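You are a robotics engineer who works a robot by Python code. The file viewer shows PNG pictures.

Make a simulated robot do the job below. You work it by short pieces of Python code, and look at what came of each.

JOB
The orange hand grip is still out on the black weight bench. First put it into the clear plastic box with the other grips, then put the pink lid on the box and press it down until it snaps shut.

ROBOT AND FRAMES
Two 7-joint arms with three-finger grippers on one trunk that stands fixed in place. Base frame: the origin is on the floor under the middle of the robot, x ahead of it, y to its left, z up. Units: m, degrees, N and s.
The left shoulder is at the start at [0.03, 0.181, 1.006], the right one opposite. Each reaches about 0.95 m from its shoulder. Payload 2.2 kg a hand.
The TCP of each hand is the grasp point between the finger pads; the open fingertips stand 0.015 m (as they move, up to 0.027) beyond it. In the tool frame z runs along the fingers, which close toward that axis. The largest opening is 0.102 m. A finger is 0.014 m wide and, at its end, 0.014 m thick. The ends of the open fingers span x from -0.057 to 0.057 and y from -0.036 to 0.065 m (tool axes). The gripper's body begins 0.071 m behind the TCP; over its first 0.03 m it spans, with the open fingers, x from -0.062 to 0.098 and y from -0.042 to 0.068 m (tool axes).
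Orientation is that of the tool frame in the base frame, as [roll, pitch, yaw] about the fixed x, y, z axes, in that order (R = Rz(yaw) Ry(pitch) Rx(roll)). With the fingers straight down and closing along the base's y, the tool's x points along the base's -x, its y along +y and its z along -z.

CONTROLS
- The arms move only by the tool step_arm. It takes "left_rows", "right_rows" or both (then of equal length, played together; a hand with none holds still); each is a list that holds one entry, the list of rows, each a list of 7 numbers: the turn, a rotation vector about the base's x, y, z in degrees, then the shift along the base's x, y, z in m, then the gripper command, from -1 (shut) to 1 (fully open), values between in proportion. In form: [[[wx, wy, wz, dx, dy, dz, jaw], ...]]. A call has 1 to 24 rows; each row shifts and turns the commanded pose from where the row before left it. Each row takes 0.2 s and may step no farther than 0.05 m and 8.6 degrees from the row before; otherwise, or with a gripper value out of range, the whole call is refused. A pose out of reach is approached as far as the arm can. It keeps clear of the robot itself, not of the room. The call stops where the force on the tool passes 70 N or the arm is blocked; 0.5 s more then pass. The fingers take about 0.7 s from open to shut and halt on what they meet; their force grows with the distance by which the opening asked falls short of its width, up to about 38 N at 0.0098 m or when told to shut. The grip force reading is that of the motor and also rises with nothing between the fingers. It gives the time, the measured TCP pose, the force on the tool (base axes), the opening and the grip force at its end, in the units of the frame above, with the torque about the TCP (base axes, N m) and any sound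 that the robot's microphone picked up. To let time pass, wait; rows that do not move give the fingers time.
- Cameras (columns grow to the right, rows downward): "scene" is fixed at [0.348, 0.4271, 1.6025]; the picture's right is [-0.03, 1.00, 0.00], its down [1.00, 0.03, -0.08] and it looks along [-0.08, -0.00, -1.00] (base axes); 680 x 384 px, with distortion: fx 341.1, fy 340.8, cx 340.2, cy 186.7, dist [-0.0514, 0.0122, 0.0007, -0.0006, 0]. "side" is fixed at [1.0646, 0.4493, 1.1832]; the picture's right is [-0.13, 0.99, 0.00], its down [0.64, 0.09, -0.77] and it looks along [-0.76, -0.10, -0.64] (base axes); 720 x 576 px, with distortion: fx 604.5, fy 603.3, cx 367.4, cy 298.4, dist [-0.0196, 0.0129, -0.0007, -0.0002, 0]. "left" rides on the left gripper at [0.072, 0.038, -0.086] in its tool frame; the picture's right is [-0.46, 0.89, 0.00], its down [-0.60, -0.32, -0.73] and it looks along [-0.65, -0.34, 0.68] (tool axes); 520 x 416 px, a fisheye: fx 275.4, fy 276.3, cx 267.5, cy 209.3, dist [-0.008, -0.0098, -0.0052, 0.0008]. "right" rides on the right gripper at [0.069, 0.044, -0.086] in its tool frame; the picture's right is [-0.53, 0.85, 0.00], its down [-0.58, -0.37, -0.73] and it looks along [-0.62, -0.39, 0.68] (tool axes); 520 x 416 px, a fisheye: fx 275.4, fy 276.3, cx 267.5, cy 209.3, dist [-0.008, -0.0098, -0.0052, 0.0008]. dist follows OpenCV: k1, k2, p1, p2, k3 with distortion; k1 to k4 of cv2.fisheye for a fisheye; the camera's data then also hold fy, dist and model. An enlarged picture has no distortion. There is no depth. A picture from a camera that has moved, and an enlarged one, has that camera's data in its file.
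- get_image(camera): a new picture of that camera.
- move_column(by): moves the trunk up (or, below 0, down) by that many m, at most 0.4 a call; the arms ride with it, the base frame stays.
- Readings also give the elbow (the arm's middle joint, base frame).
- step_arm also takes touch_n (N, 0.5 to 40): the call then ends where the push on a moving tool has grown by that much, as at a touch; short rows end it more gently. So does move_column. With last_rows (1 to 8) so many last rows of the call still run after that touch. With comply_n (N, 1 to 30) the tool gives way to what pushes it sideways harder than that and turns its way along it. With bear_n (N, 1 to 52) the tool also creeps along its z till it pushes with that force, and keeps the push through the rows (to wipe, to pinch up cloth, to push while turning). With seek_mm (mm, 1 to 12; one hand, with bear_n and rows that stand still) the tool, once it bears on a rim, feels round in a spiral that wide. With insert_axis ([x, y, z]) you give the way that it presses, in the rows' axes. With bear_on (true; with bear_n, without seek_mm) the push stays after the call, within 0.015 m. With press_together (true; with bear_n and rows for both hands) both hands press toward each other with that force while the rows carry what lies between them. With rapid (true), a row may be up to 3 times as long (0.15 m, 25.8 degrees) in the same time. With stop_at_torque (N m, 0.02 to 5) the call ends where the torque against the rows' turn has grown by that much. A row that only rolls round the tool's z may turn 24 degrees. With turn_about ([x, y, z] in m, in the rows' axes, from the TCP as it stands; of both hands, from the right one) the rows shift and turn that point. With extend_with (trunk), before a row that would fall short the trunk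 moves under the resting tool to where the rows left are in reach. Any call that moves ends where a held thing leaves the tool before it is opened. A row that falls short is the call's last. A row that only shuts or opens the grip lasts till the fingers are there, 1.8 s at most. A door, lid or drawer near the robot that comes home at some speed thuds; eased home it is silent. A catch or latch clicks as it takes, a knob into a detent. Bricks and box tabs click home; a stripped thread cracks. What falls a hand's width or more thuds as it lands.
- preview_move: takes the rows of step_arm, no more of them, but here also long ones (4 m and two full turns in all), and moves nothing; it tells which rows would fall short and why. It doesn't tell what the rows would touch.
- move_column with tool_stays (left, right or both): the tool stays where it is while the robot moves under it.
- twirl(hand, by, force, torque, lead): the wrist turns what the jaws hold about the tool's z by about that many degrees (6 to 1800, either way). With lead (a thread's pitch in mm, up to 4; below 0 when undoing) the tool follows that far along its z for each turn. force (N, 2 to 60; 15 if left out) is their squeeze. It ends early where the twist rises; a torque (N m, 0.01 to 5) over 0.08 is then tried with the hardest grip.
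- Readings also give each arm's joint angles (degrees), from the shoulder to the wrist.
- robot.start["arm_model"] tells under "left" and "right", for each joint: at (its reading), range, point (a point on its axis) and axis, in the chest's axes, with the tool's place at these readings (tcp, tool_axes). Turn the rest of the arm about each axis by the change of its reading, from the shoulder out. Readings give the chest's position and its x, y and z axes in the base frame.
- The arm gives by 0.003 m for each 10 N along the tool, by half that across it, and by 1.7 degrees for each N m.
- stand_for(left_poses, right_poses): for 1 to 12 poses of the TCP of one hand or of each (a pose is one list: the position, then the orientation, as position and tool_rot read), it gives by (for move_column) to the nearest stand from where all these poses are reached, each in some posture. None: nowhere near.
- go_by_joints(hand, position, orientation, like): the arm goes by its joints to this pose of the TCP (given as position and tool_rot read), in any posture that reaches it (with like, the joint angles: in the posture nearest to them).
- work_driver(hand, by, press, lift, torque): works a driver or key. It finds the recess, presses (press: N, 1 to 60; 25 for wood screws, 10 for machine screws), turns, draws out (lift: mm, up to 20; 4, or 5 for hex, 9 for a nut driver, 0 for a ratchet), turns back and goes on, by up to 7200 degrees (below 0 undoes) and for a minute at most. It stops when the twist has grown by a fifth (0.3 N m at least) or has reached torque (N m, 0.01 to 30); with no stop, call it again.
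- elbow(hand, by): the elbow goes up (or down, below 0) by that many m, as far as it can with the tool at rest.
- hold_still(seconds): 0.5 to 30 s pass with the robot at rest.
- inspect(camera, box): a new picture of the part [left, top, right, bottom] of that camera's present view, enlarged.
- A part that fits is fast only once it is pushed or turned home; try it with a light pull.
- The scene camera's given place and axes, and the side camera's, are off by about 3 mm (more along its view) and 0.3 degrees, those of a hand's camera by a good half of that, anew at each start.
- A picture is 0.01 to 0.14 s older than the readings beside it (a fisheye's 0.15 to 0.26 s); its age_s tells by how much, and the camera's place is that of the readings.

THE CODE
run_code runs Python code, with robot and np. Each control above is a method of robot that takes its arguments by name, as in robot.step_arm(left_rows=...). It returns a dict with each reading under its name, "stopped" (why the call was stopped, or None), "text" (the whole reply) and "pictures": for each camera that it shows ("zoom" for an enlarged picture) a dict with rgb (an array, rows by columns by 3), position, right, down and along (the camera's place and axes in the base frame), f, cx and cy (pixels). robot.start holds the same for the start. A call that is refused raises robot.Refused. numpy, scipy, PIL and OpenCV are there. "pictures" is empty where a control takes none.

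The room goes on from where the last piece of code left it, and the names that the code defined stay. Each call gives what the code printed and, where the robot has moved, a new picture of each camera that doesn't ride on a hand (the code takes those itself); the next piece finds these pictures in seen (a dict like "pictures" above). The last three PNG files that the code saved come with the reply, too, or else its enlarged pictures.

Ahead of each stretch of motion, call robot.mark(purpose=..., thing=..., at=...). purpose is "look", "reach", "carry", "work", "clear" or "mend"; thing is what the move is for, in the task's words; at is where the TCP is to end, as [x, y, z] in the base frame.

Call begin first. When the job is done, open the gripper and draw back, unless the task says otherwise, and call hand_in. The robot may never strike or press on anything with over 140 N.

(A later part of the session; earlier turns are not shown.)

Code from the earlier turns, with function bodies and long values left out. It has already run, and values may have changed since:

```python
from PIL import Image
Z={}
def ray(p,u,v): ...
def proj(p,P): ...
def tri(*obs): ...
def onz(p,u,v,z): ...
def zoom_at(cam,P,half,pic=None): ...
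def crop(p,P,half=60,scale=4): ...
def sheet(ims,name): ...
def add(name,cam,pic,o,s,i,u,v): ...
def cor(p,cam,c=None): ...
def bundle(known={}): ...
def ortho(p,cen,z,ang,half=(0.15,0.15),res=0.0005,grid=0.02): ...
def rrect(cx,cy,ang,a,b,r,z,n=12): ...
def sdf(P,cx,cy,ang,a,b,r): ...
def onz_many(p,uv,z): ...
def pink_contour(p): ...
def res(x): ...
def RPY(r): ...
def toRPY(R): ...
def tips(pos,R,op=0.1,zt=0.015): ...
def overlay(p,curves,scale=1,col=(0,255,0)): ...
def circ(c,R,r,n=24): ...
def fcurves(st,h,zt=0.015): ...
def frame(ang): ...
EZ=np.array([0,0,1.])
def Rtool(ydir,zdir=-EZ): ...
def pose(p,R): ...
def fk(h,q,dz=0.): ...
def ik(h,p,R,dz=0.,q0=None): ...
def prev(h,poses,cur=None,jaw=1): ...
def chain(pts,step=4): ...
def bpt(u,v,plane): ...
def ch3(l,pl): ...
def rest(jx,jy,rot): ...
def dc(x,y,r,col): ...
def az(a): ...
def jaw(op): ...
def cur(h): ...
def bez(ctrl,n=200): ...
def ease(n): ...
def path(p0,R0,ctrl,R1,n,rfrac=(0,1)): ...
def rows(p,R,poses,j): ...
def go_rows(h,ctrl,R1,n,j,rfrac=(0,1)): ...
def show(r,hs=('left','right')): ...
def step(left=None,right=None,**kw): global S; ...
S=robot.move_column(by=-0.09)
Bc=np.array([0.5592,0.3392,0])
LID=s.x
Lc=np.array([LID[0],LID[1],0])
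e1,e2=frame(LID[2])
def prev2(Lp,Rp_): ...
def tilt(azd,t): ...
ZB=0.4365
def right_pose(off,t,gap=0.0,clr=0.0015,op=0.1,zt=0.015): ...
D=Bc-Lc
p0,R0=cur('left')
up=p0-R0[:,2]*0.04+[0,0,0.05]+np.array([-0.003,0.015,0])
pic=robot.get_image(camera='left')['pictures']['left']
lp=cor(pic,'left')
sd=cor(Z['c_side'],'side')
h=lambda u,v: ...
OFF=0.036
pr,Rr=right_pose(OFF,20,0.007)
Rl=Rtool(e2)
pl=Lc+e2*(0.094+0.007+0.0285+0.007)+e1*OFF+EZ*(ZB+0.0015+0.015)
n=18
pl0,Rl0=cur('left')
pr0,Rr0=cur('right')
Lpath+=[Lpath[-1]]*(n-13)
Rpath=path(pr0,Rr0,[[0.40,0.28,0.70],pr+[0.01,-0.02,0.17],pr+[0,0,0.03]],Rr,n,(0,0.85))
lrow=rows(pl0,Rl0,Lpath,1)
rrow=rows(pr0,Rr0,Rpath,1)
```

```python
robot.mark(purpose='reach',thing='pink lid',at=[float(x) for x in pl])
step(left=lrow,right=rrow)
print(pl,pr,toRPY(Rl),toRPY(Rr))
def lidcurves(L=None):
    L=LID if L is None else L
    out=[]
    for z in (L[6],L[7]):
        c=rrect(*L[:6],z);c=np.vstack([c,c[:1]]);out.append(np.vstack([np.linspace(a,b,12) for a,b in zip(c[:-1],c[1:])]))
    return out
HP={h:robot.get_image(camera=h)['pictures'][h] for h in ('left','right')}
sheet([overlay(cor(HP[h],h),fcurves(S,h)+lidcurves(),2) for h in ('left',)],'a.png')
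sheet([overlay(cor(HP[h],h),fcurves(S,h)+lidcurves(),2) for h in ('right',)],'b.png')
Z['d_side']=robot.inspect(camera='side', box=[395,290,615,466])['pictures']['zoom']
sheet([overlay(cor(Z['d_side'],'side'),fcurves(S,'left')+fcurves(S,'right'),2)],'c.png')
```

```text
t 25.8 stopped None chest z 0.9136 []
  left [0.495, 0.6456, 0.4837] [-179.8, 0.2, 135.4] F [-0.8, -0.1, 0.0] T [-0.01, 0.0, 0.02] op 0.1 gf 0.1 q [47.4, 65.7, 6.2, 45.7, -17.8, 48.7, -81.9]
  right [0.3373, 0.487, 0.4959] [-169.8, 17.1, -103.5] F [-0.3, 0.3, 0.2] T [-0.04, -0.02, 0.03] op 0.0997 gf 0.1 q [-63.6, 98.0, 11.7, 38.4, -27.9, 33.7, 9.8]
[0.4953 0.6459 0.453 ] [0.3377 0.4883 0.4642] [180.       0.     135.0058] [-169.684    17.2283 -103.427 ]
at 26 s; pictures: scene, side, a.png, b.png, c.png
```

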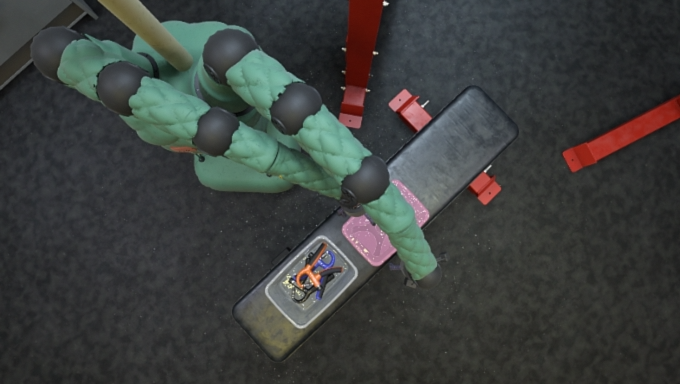

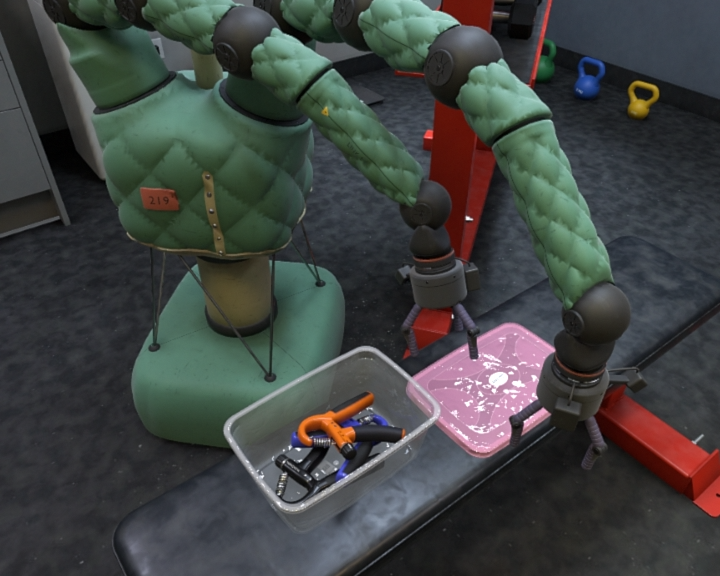

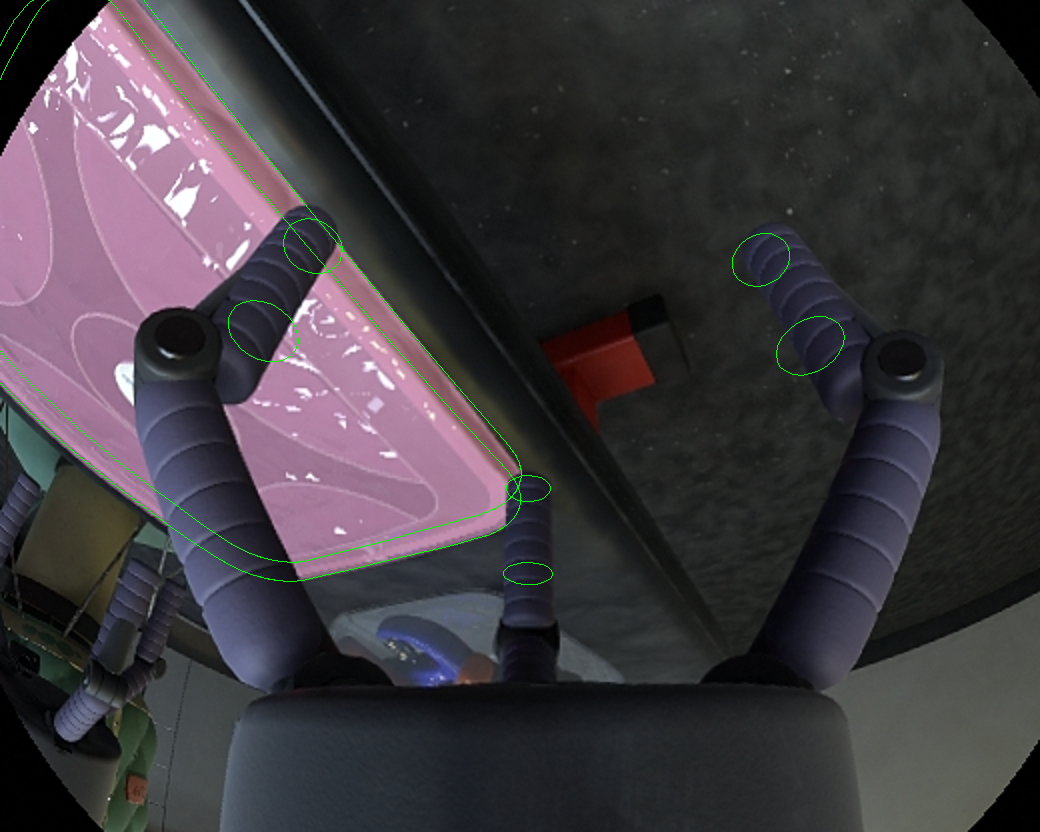

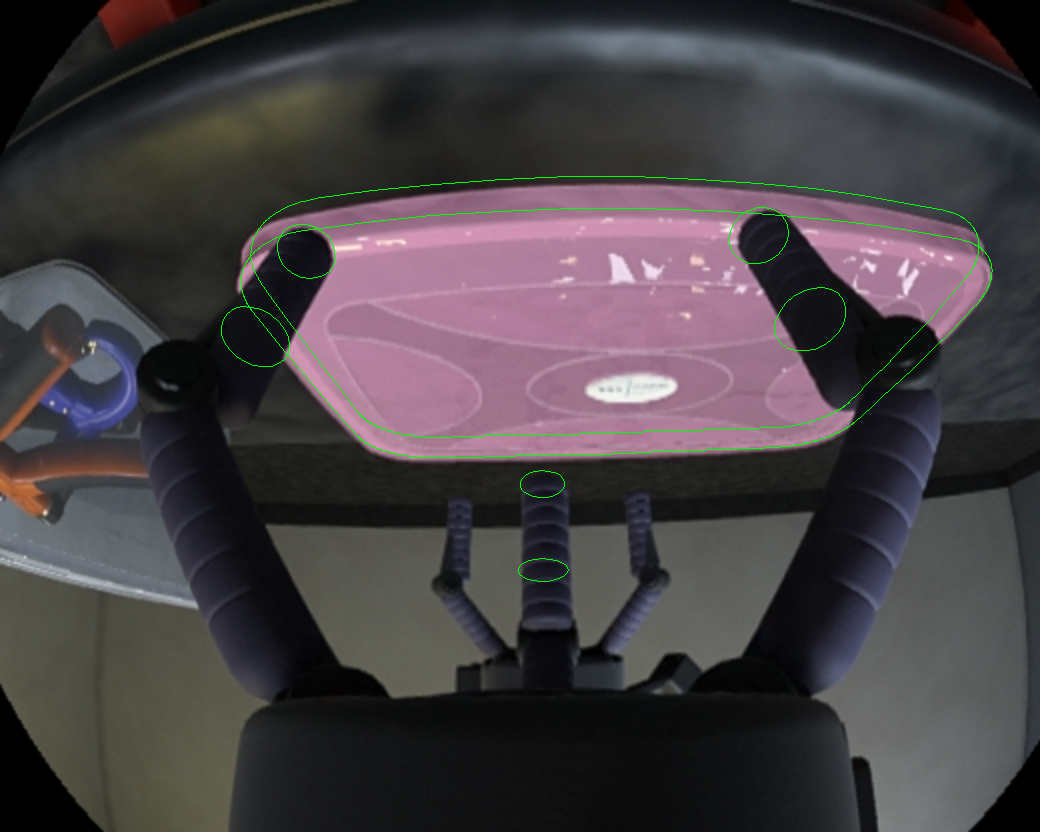

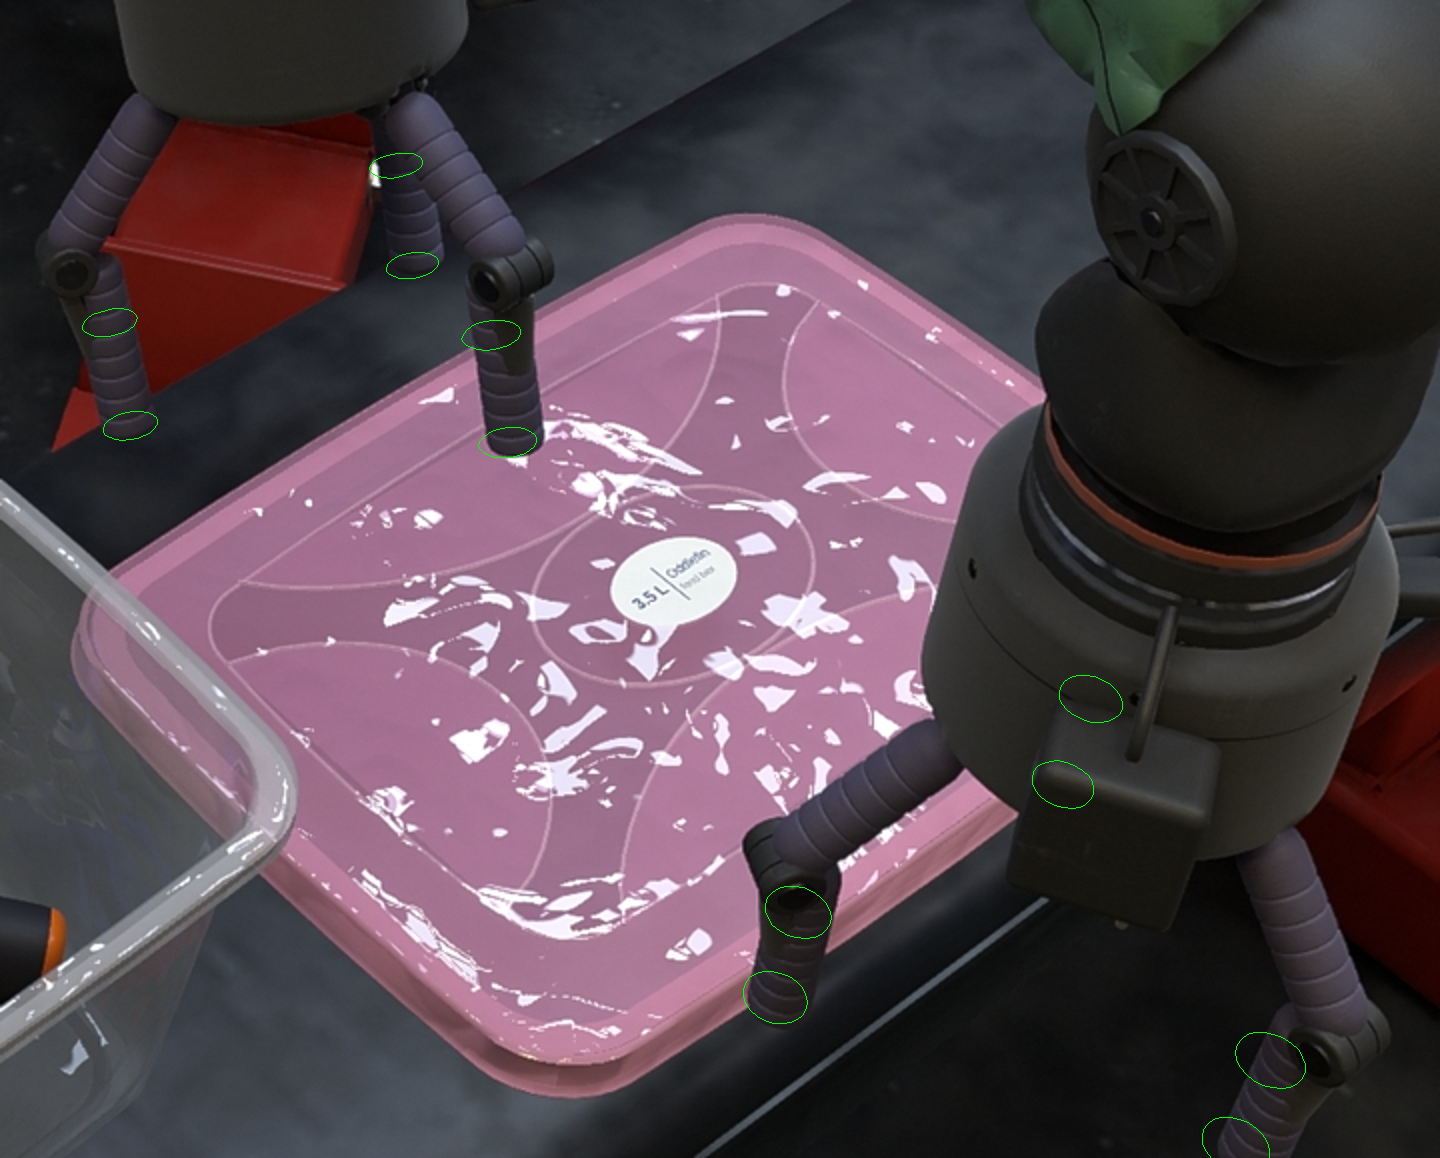

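```python
Z['box_scene']=robot.inspect(camera='scene', box=[255,228,367,336])['pictures']['zoom']
Z['box_side']=robot.inspect(camera='side', box=[210,335,455,540])['pictures']['zoom']
pl2=pl-e2*0.003;pr2=pr+e2*0.003
robot.mark(purpose='reach',thing='pink lid',at=[float(x) for x in pl2])
step(left=go_rows('left',[pl+[0,0,0.005],pl2],Rl,7,1),right=go_rows('right',[pr+[0,0,0.005],pr2],Rr,7,1),touch_n=3)
HP={h:robot.get_image(camera=h)['pictures'][h] for h in ('left','right')}
sheet([overlay(cor(HP[h],h),fcurves(S,h)+lidcurves(),2) for h in ('left',)],'a.png')
sheet([overlay(cor(HP[h],h),fcurves(S,h)+lidcurves(),2) for h in ('right',)],'b.png')
Z['d_side']=robot.inspect(camera='side', box=[395,300,615,476])['pictures']['zoom']
sheet([overlay(cor(Z['d_side'],'side'),fcurves(S,'left')+fcurves(S,'right'),2)],'c.png')
```

```text
t 28.1 stopped stopped in row 7 (right hand): the force on the tool changed by as much as was asked; the commanded pose now lies on the row's line, as far along as the tool got chest z 0.9136 []
  left [0.4943, 0.6452, 0.454] [-179.9, -0.2, 134.7] F [-0.8, 0.3, 0.1] T [0.03, 0.03, -0.02] op 0.1 gf 0.0 q [47.8, 70.0, 5.7, 42.4, -18.3, 48.1, -82.3]
  right [0.3379, 0.4893, 0.4655] [-169.7, 17.0, -103.5] F [-0.2, -0.4, -0.3] T [0.0, 0.04, -0.01] op 0.0997 gf 0.2 q [-63.2, 104.9, 8.9, 33.1, -27.1, 34.7, 8.4]
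at 28 s; pictures: scene, side, a.png, b.png, c.png
```

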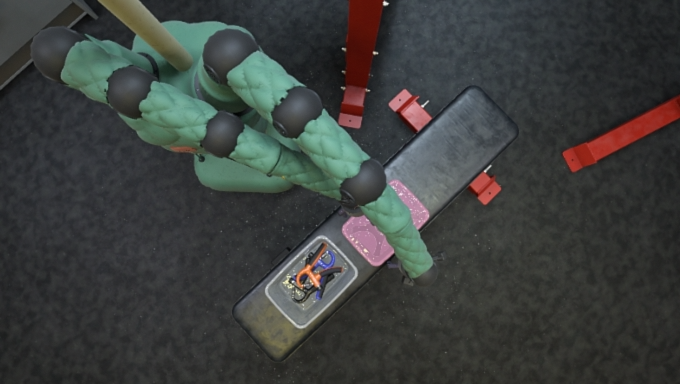

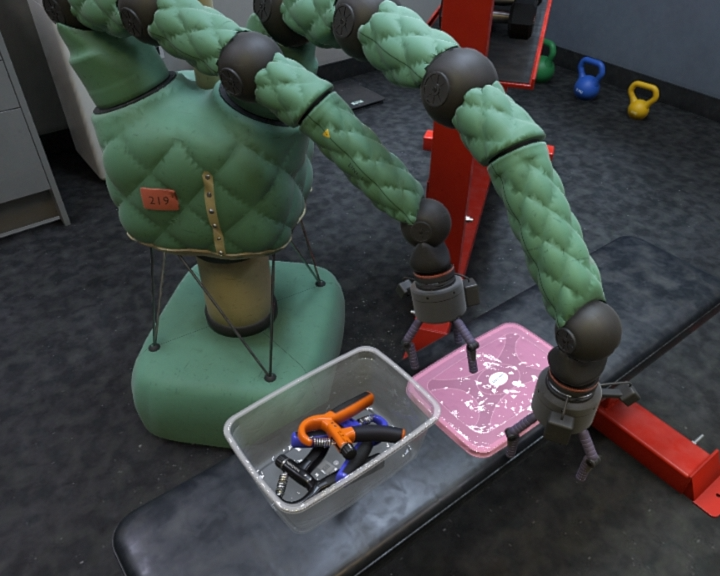

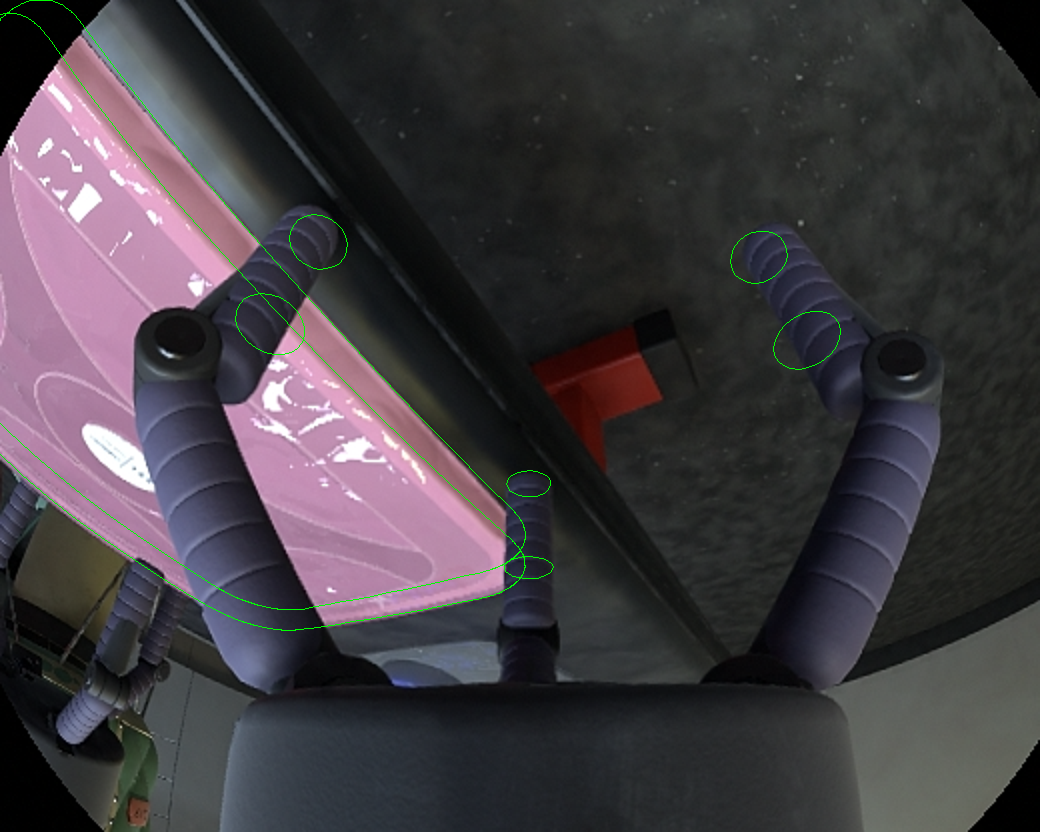

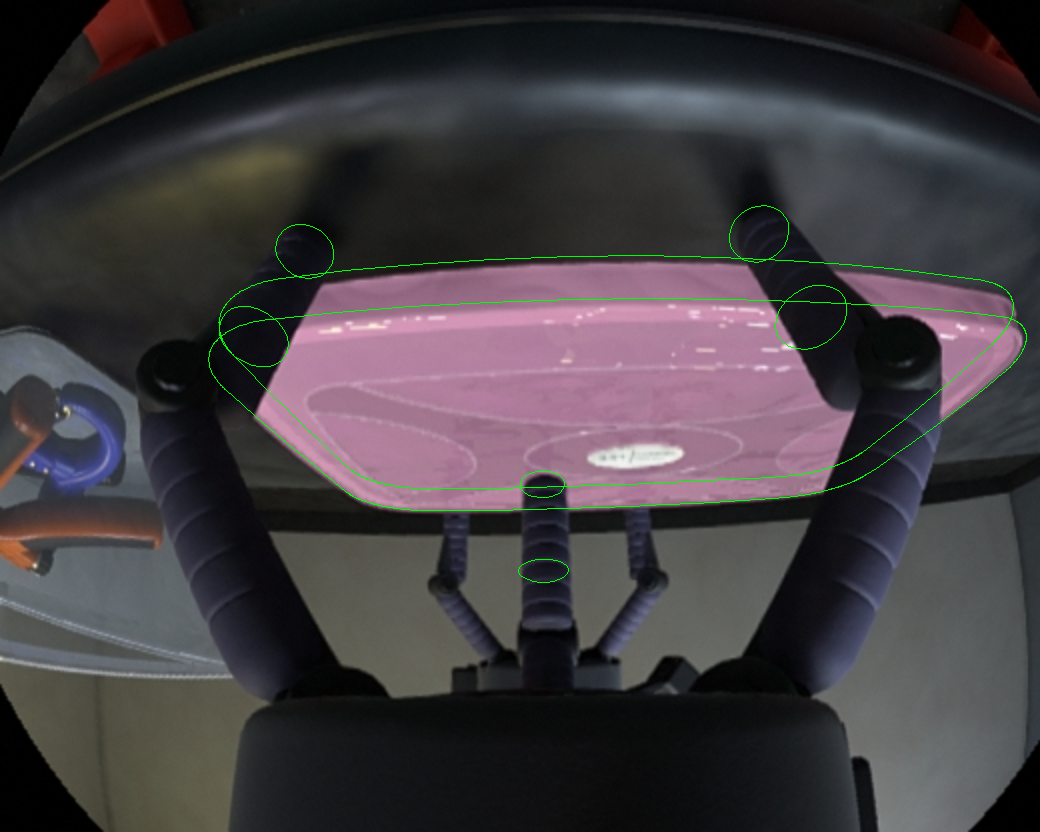

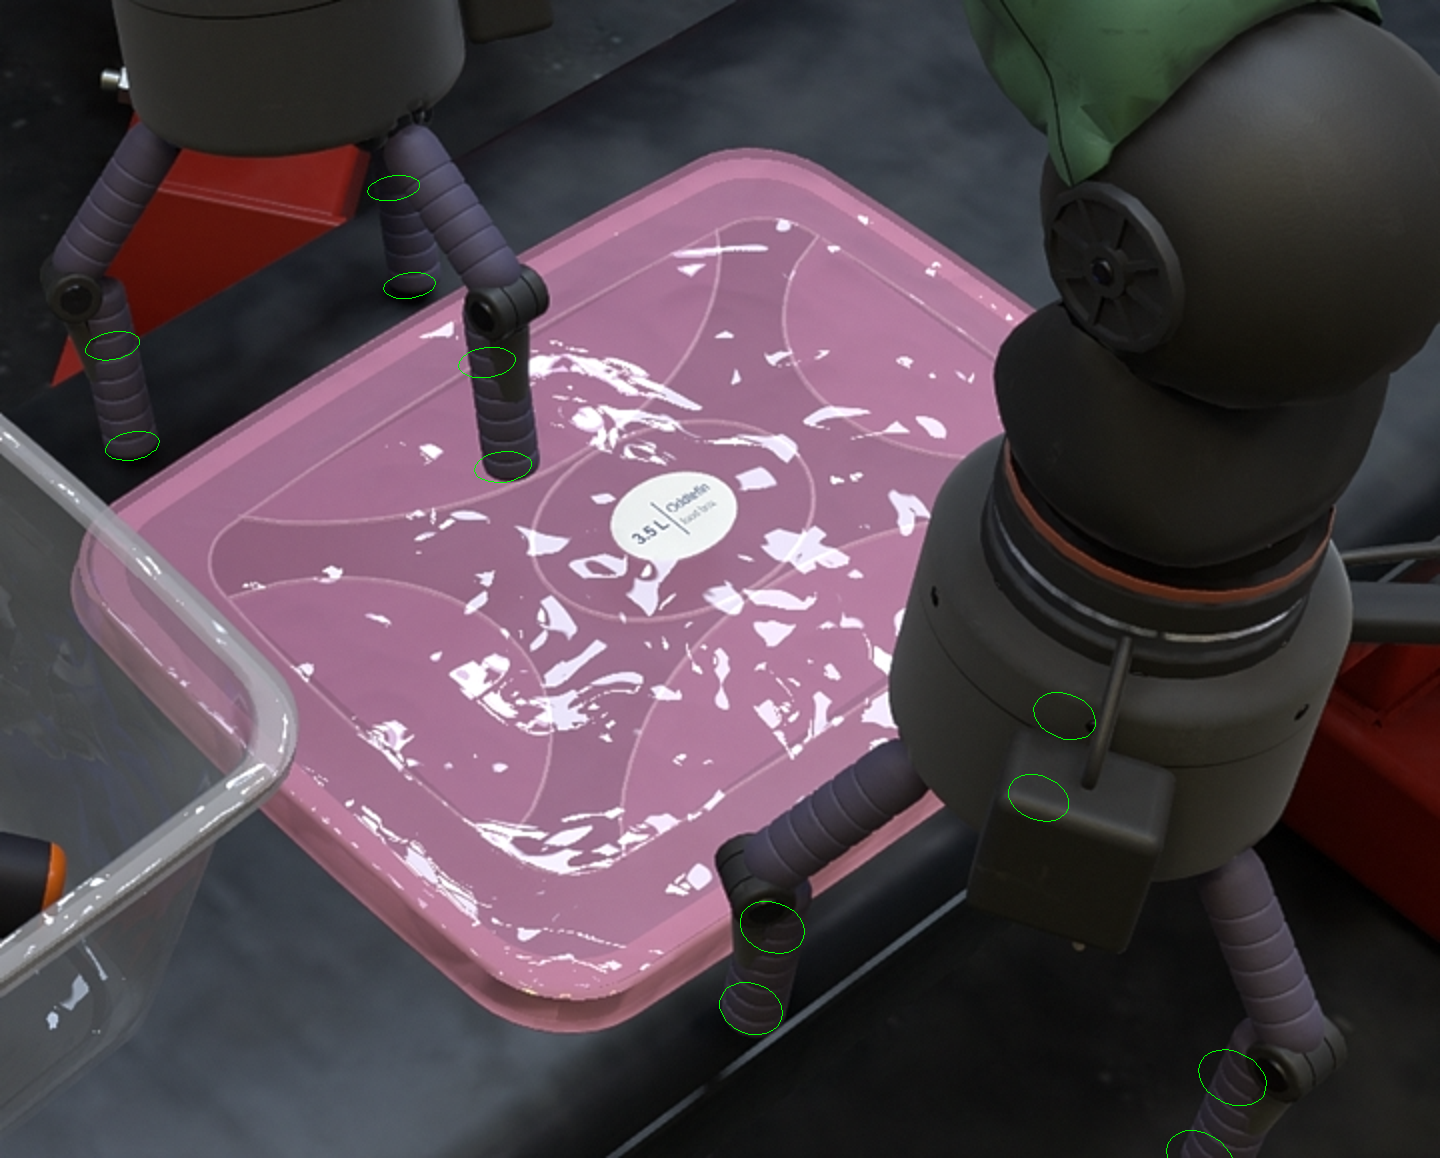

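```python
PL0,PR0=cur('left')[0],cur('right')[0]
mid=(PL0+PR0)/2
robot.mark(purpose='reach',thing='pink lid',at=[float(x) for x in PL0-0.008*e2])
still=[[0,0,0,0,0,0,1]]
step(left=still*6,right=still*6,bear_n=12,press_together=True,turn_about=[float(x) for x in mid-PR0])
print(S['text'])
for h,p in (('left',PL0),('right',PR0)):
    d=cur(h)[0]-p;print(h,d@e1,d@e2,d[2])
HP={h:robot.get_image(camera=h)['pictures'][h] for h in ('left','right')}
sheet([overlay(cor(HP[h],h),lidcurves(),2) for h in ('left',)],'a.png')
sheet([overlay(cor(HP[h],h),lidcurves(),2) for h in ('right',)],'b.png')
Z['d_side']=robot.inspect(camera='side', box=[395,300,615,476])['pictures']['zoom']
sheet([overlay(cor(Z['d_side'],'side'),lidcurves(),2)],'c.png')
```

```text
t 29.4 stopped None chest z 0.9137 []
  left [0.4882, 0.6386, 0.4593] [179.1, -0.3, 134.5] F [8.1, 8.1, -0.5] T [0.09, -0.1, -0.14] op 0.0996 gf 0.0 q [47.9, 65.9, 8.1, 46.9, -19.4, 44.4, -81.3]
  right [0.3444, 0.4973, 0.4642] [-170.4, 16.2, -103.1] F [-9.8, -9.9, 6.5] T [-0.2, 0.33, 0.28] op 0.1 gf 0.2 q [-62.7, 111.2, 3.5, 27.6, -23.3, 39.5, 3.2]
clock: 29.4
left_position: [0.4882, 0.6386, 0.4593]
left_tool_rot: [179.1, -0.3, 134.5]
left_force: [8.1, 8.1, -0.5]
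left_mean force: [4.1, 3.92, -0.14]
left_torque: [0.09, -0.1, -0.14]
left_opening: 0.0996
left_gripper_force: 0.0
left_joint angles: [47.9, 65.9, 8.1, 46.9, -19.4, 44.4, -81.3]
left_elbow: [0.2734, 0.4607, 0.9122]
right_position: [0.3444, 0.4973, 0.4642]
right_tool_rot: [-170.4, 16.2, -103.1]
right_force: [-9.8, -9.9, 6.5]
right_mean force: [-5.13, -5.36, 3.89]
right_torque: [-0.2, 0.33, 0.28]
right_opening: 0.1
right_gripper_force: 0.2
right_joint angles: [-62.7, 111.2, 3.5, 27.6, -23.3, 39.5, 3.2]
right_elbow: [0.1816, 0.157, 0.8449]
left joints allow a turn about the tool's z of: [90.0, -250.0]
right joints allow a turn about the tool's z of: [130.0, -170.0]
trunk travel left (down, up): [0.0, 0.54]
chest position: [0.0026, 0.0036, 0.9137]
chest axes: [[1.0, 0.0, -0.0024], [0.0, 1.0, -0.0035], [0.0024, 0.0035, 1.0]]
left 0.0003526496866863169 -0.008980291654421955 0.005299999999999971
right -0.0010596283805278663 0.010253155011760043 -0.0013000000000000234
at 29 s; pictures: scene, side, a.png, b.png, c.png
```

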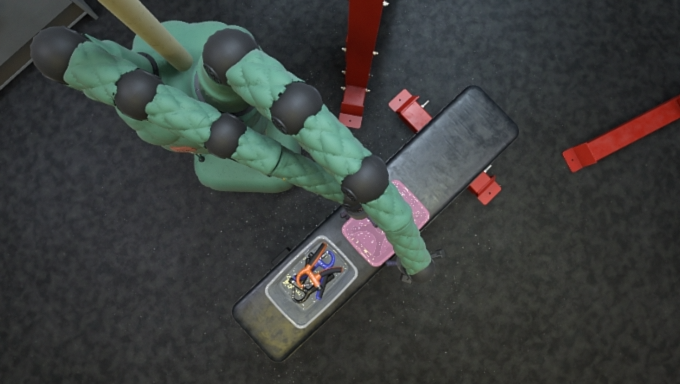

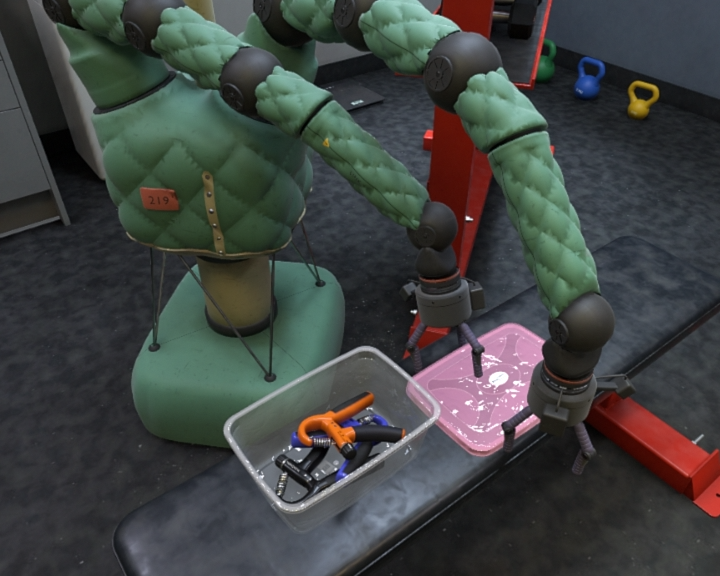

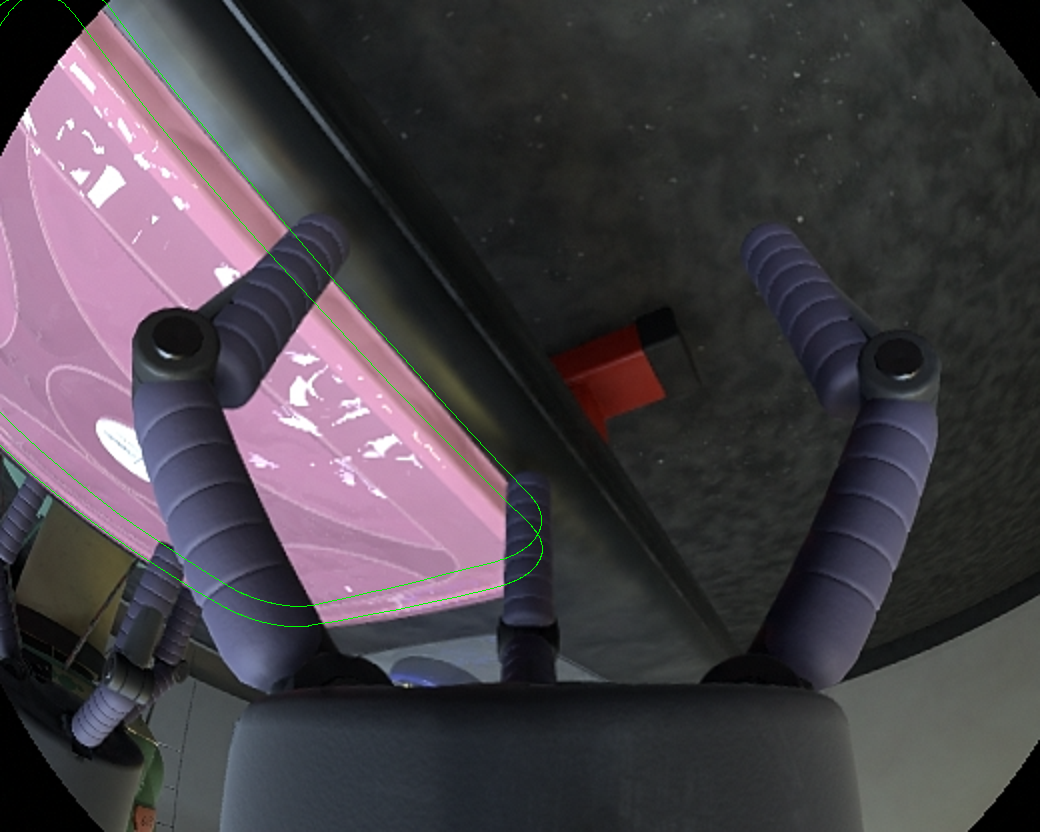

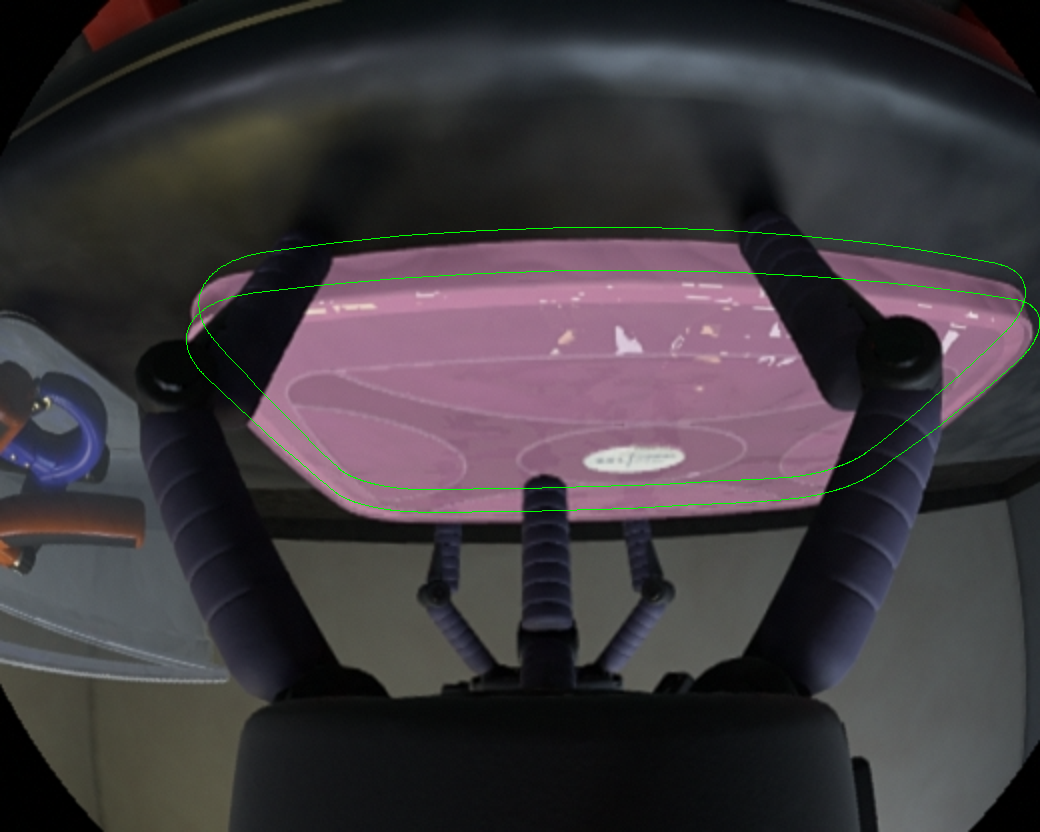

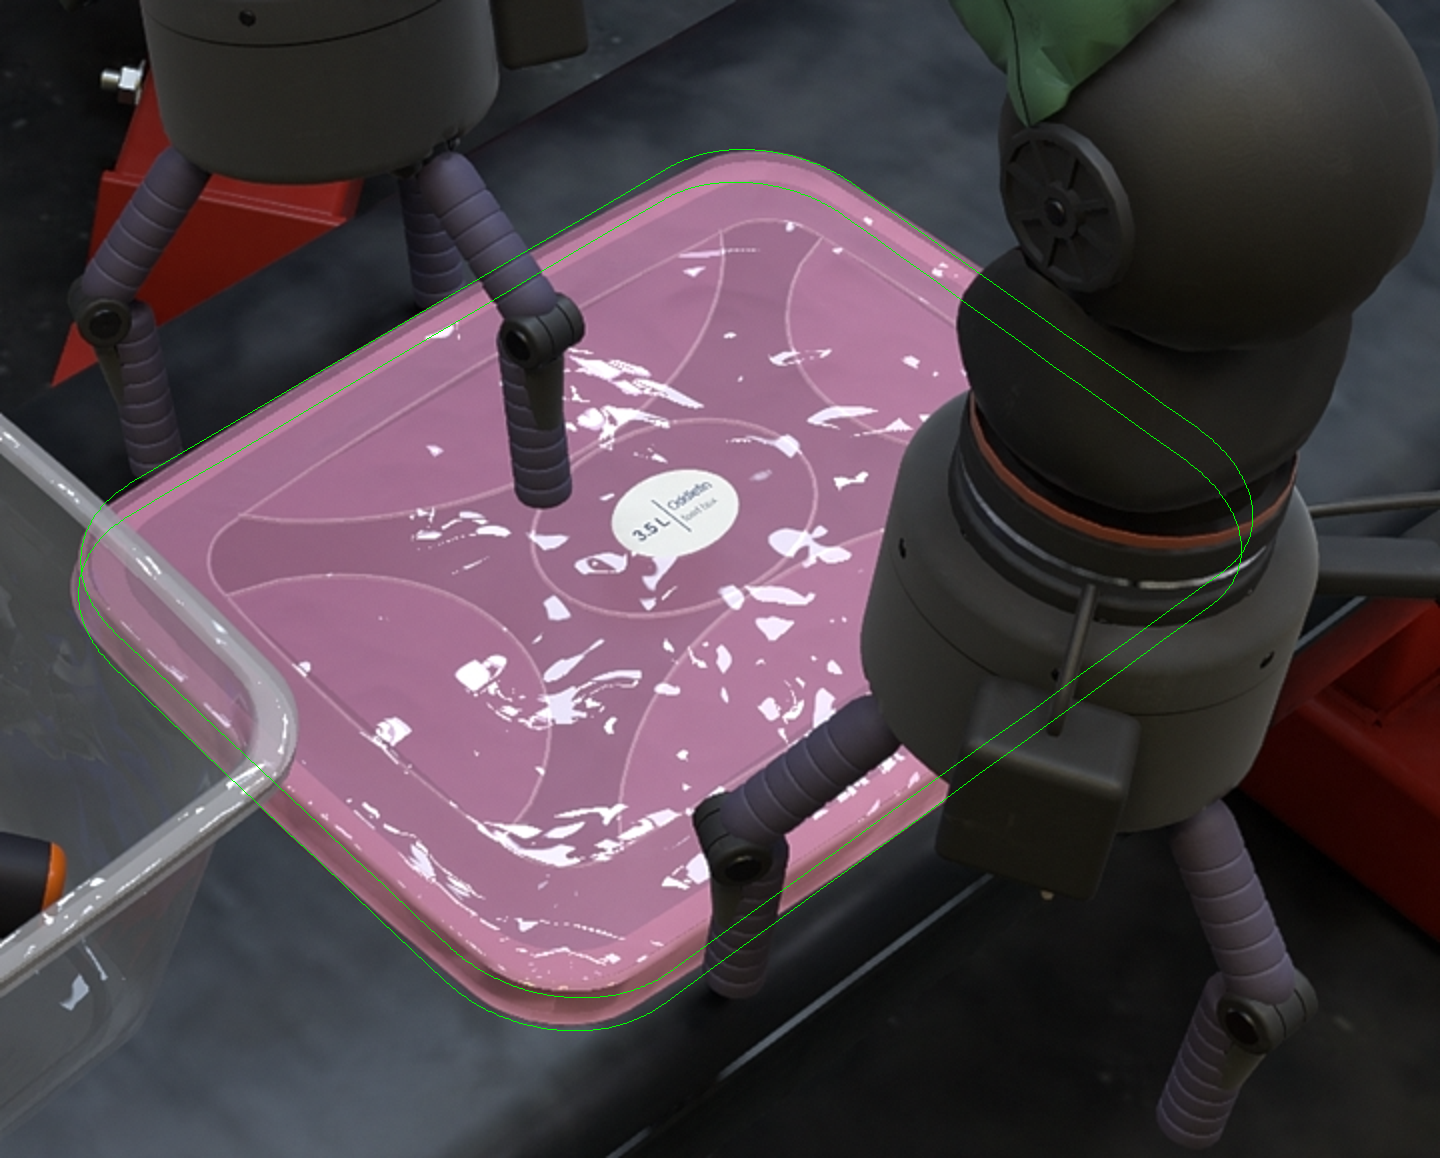

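```python
def both(drows,n=12,pt=None,**kw):
    a,b=cur('left')[0],cur('right')[0]
    pt=(a+b)/2 if pt is None else pt
    r=step(left=drows,right=drows,bear_n=n,press_together=True,turn_about=[float(x) for x in pt-b],**kw)
    for h,p in (('left',a),('right',b)):
        d=cur(h)[0]-p;print(h,'moved',np.round([d@e1,d@e2,d[2]],4))
    d=cur('left')[0]-cur('right')[0];print('L-R',np.round([d@e1,d@e2,d[2]],4))
    return r
def drows(ctrl,n,R1=np.eye(3)):
    return rows(np.zeros(3),np.eye(3),path(np.zeros(3),np.eye(3),ctrl,R1,n),1)
robot.mark(purpose='carry',thing='pink lid',at=[float(x) for x in cur('left')[0]+D+[0,0,0.098]])
both(drows([EZ*0.02+e1*0.002],5))
HP={h:robot.get_image(camera=h)['pictures'][h] for h in ('left','right')}
sheet([overlay(cor(HP[h],h),[],2) for h in ('left',)],'a.png')
sheet([overlay(cor(HP[h],h),[],2) for h in ('right',)],'b.png')
Z['d_side']=robot.inspect(camera='side', box=[395,295,615,471])['pictures']['zoom']
sheet([overlay(cor(Z['d_side'],'side'),[],2)],'c.png')
```

```text
t 30.8 stopped None chest z 0.9136 []
  left [0.4884, 0.6374, 0.479] [179.1, -0.1, 134.6] F [9.4, 8.3, -0.3] T [0.03, -0.18, -0.11] op 0.0996 gf 0.1 q [47.4, 62.4, 9.0, 49.8, -19.4, 44.2, -80.6]
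  right [0.3459, 0.4948, 0.4794] [-170.2, 16.1, -103.1] F [-9.1, -8.0, 0.0] T [-0.11, 0.24, 0.26] op 0.1 gf 0.0 q [-62.9, 106.5, 5.9, 31.2, -24.1, 38.3, 4.3]
left moved [ 0.001  -0.0007  0.0197]
right moved [ 0.0028 -0.0007  0.0152]
L-R [-0.0001  0.2016 -0.0004]
at 31 s; pictures: scene, side, a.png, b.png, c.png
```

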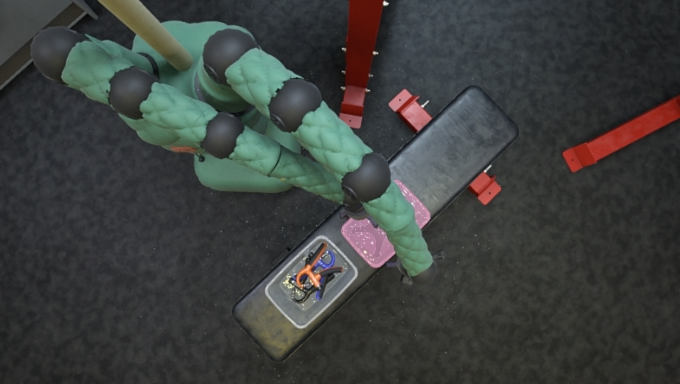

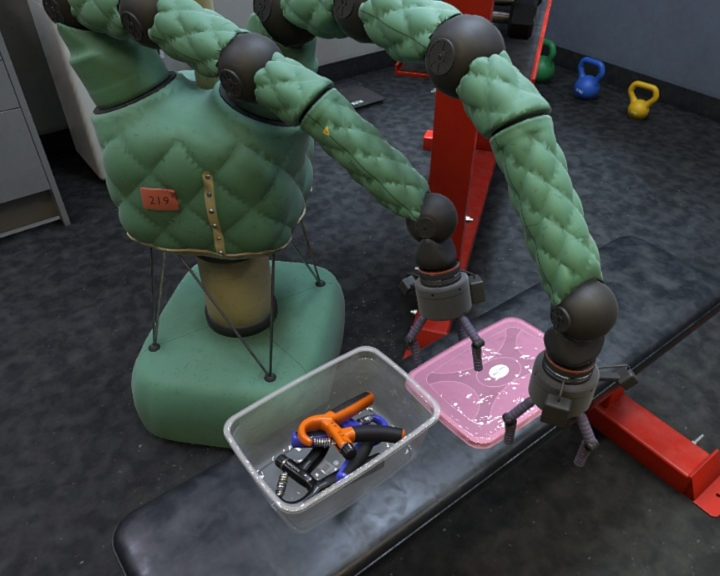

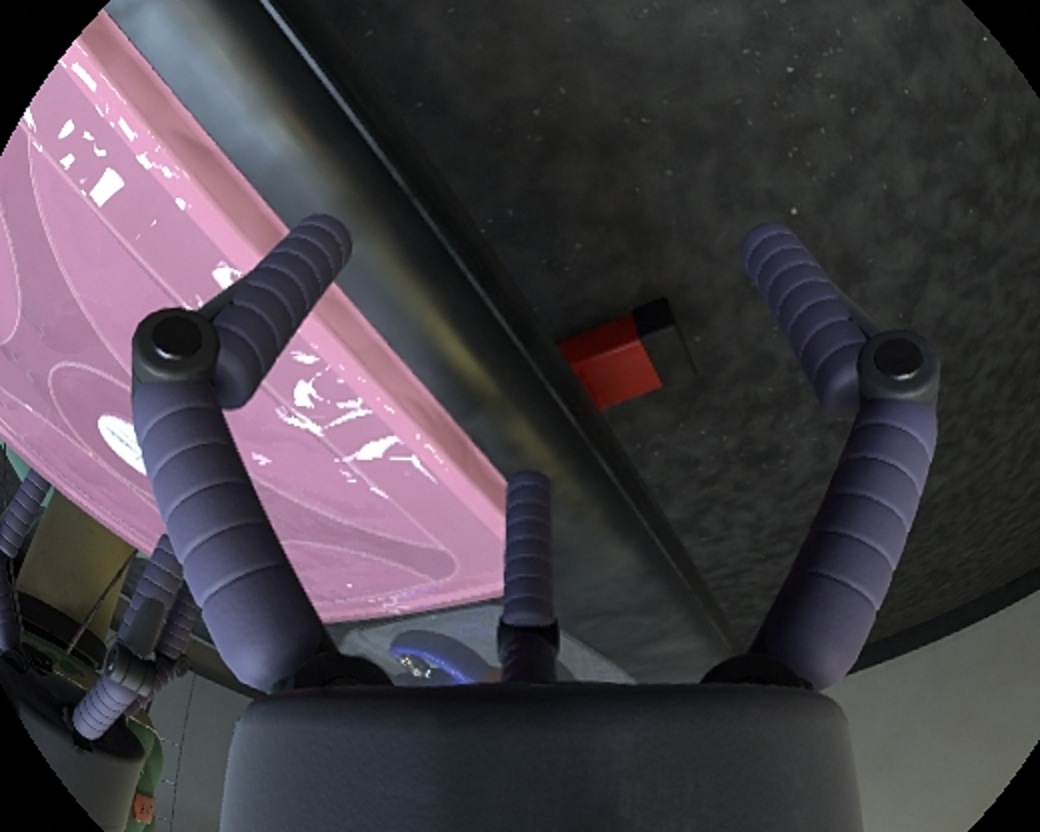

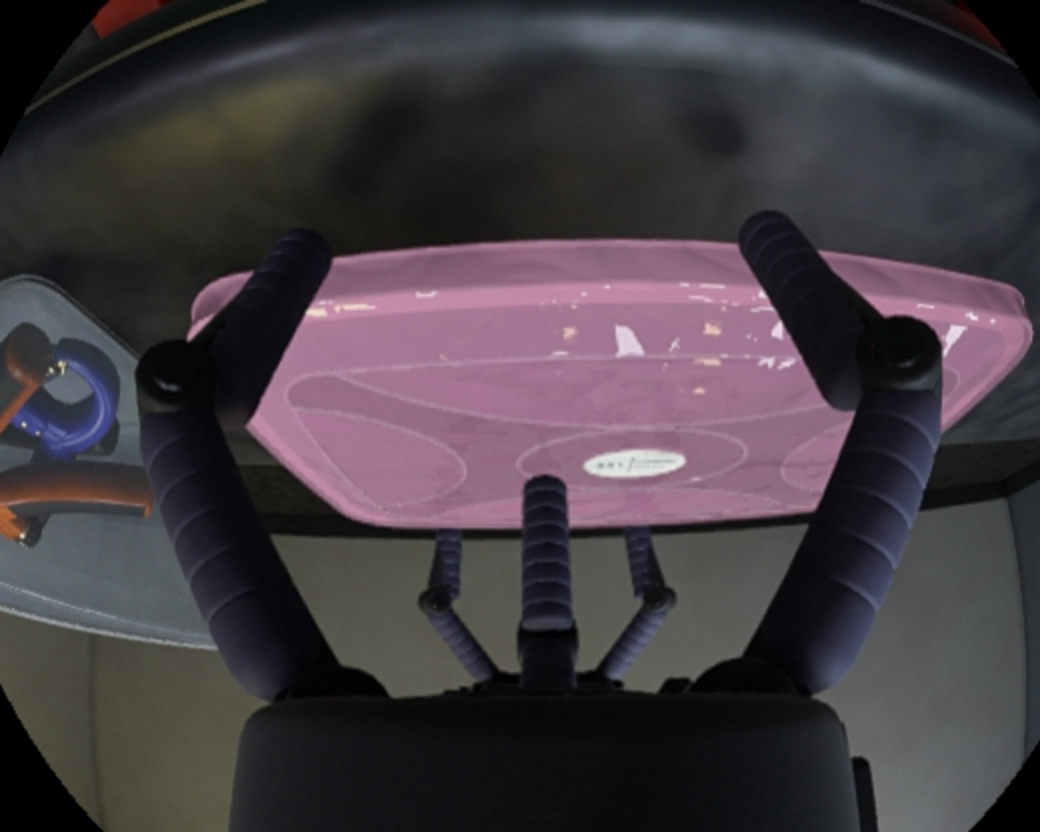

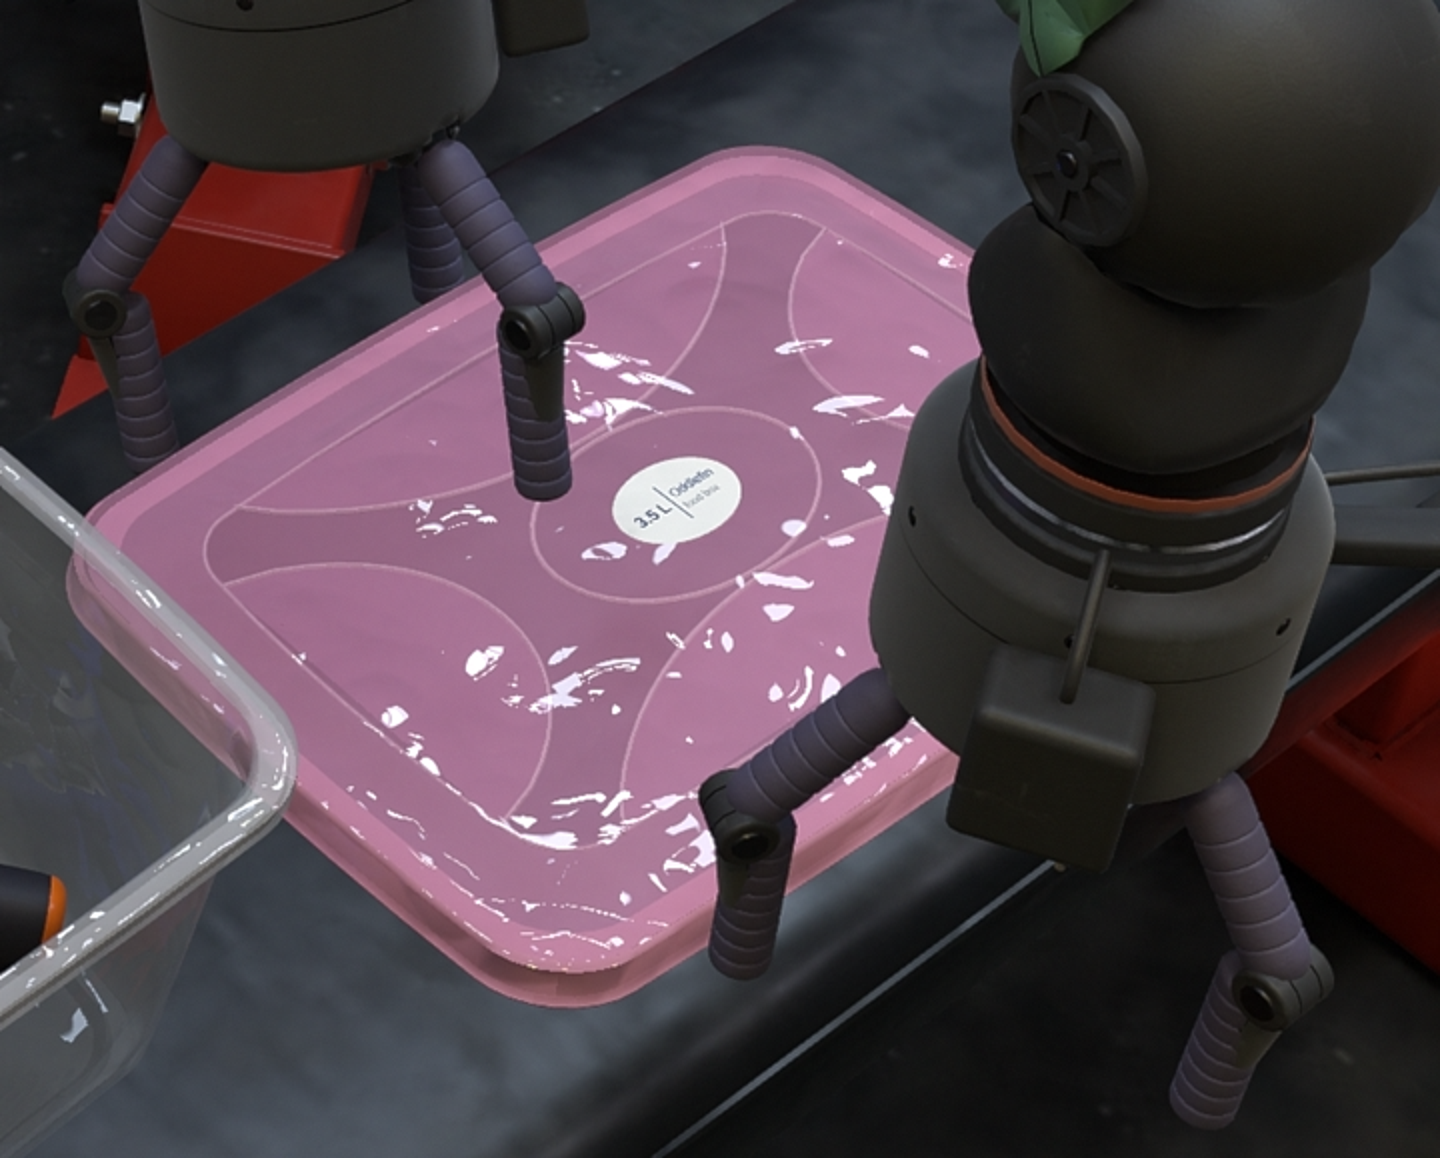

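```python
Lc=np.array([LID[0],LID[1],0])
ortho(cor(Z['l_scene'],'scene'),LID[:2],0.451,LID[2],(0.15,0.11),0.00025,0.02).save('a.png')
ortho(cor(Z['l_side'],'side'),LID[:2],0.451,LID[2],(0.15,0.11),0.00025,0.02).save('b.png')
A=ortho(cor(Z['box_scene'],'scene'),Bc,0.541,-44,(0.15,0.11),0.00025,0.02);B_=ortho(cor(Z['box_side'],'side'),Bc,0.541,-44,(0.15,0.11),0.00025,0.02)
im=Image.new('RGB',(1200,1760));im.paste(A,(0,0));im.paste(B_,(0,880));im.save('c.png')
```

```text
at 31 s; pictures: a.png, b.png, c.png
```

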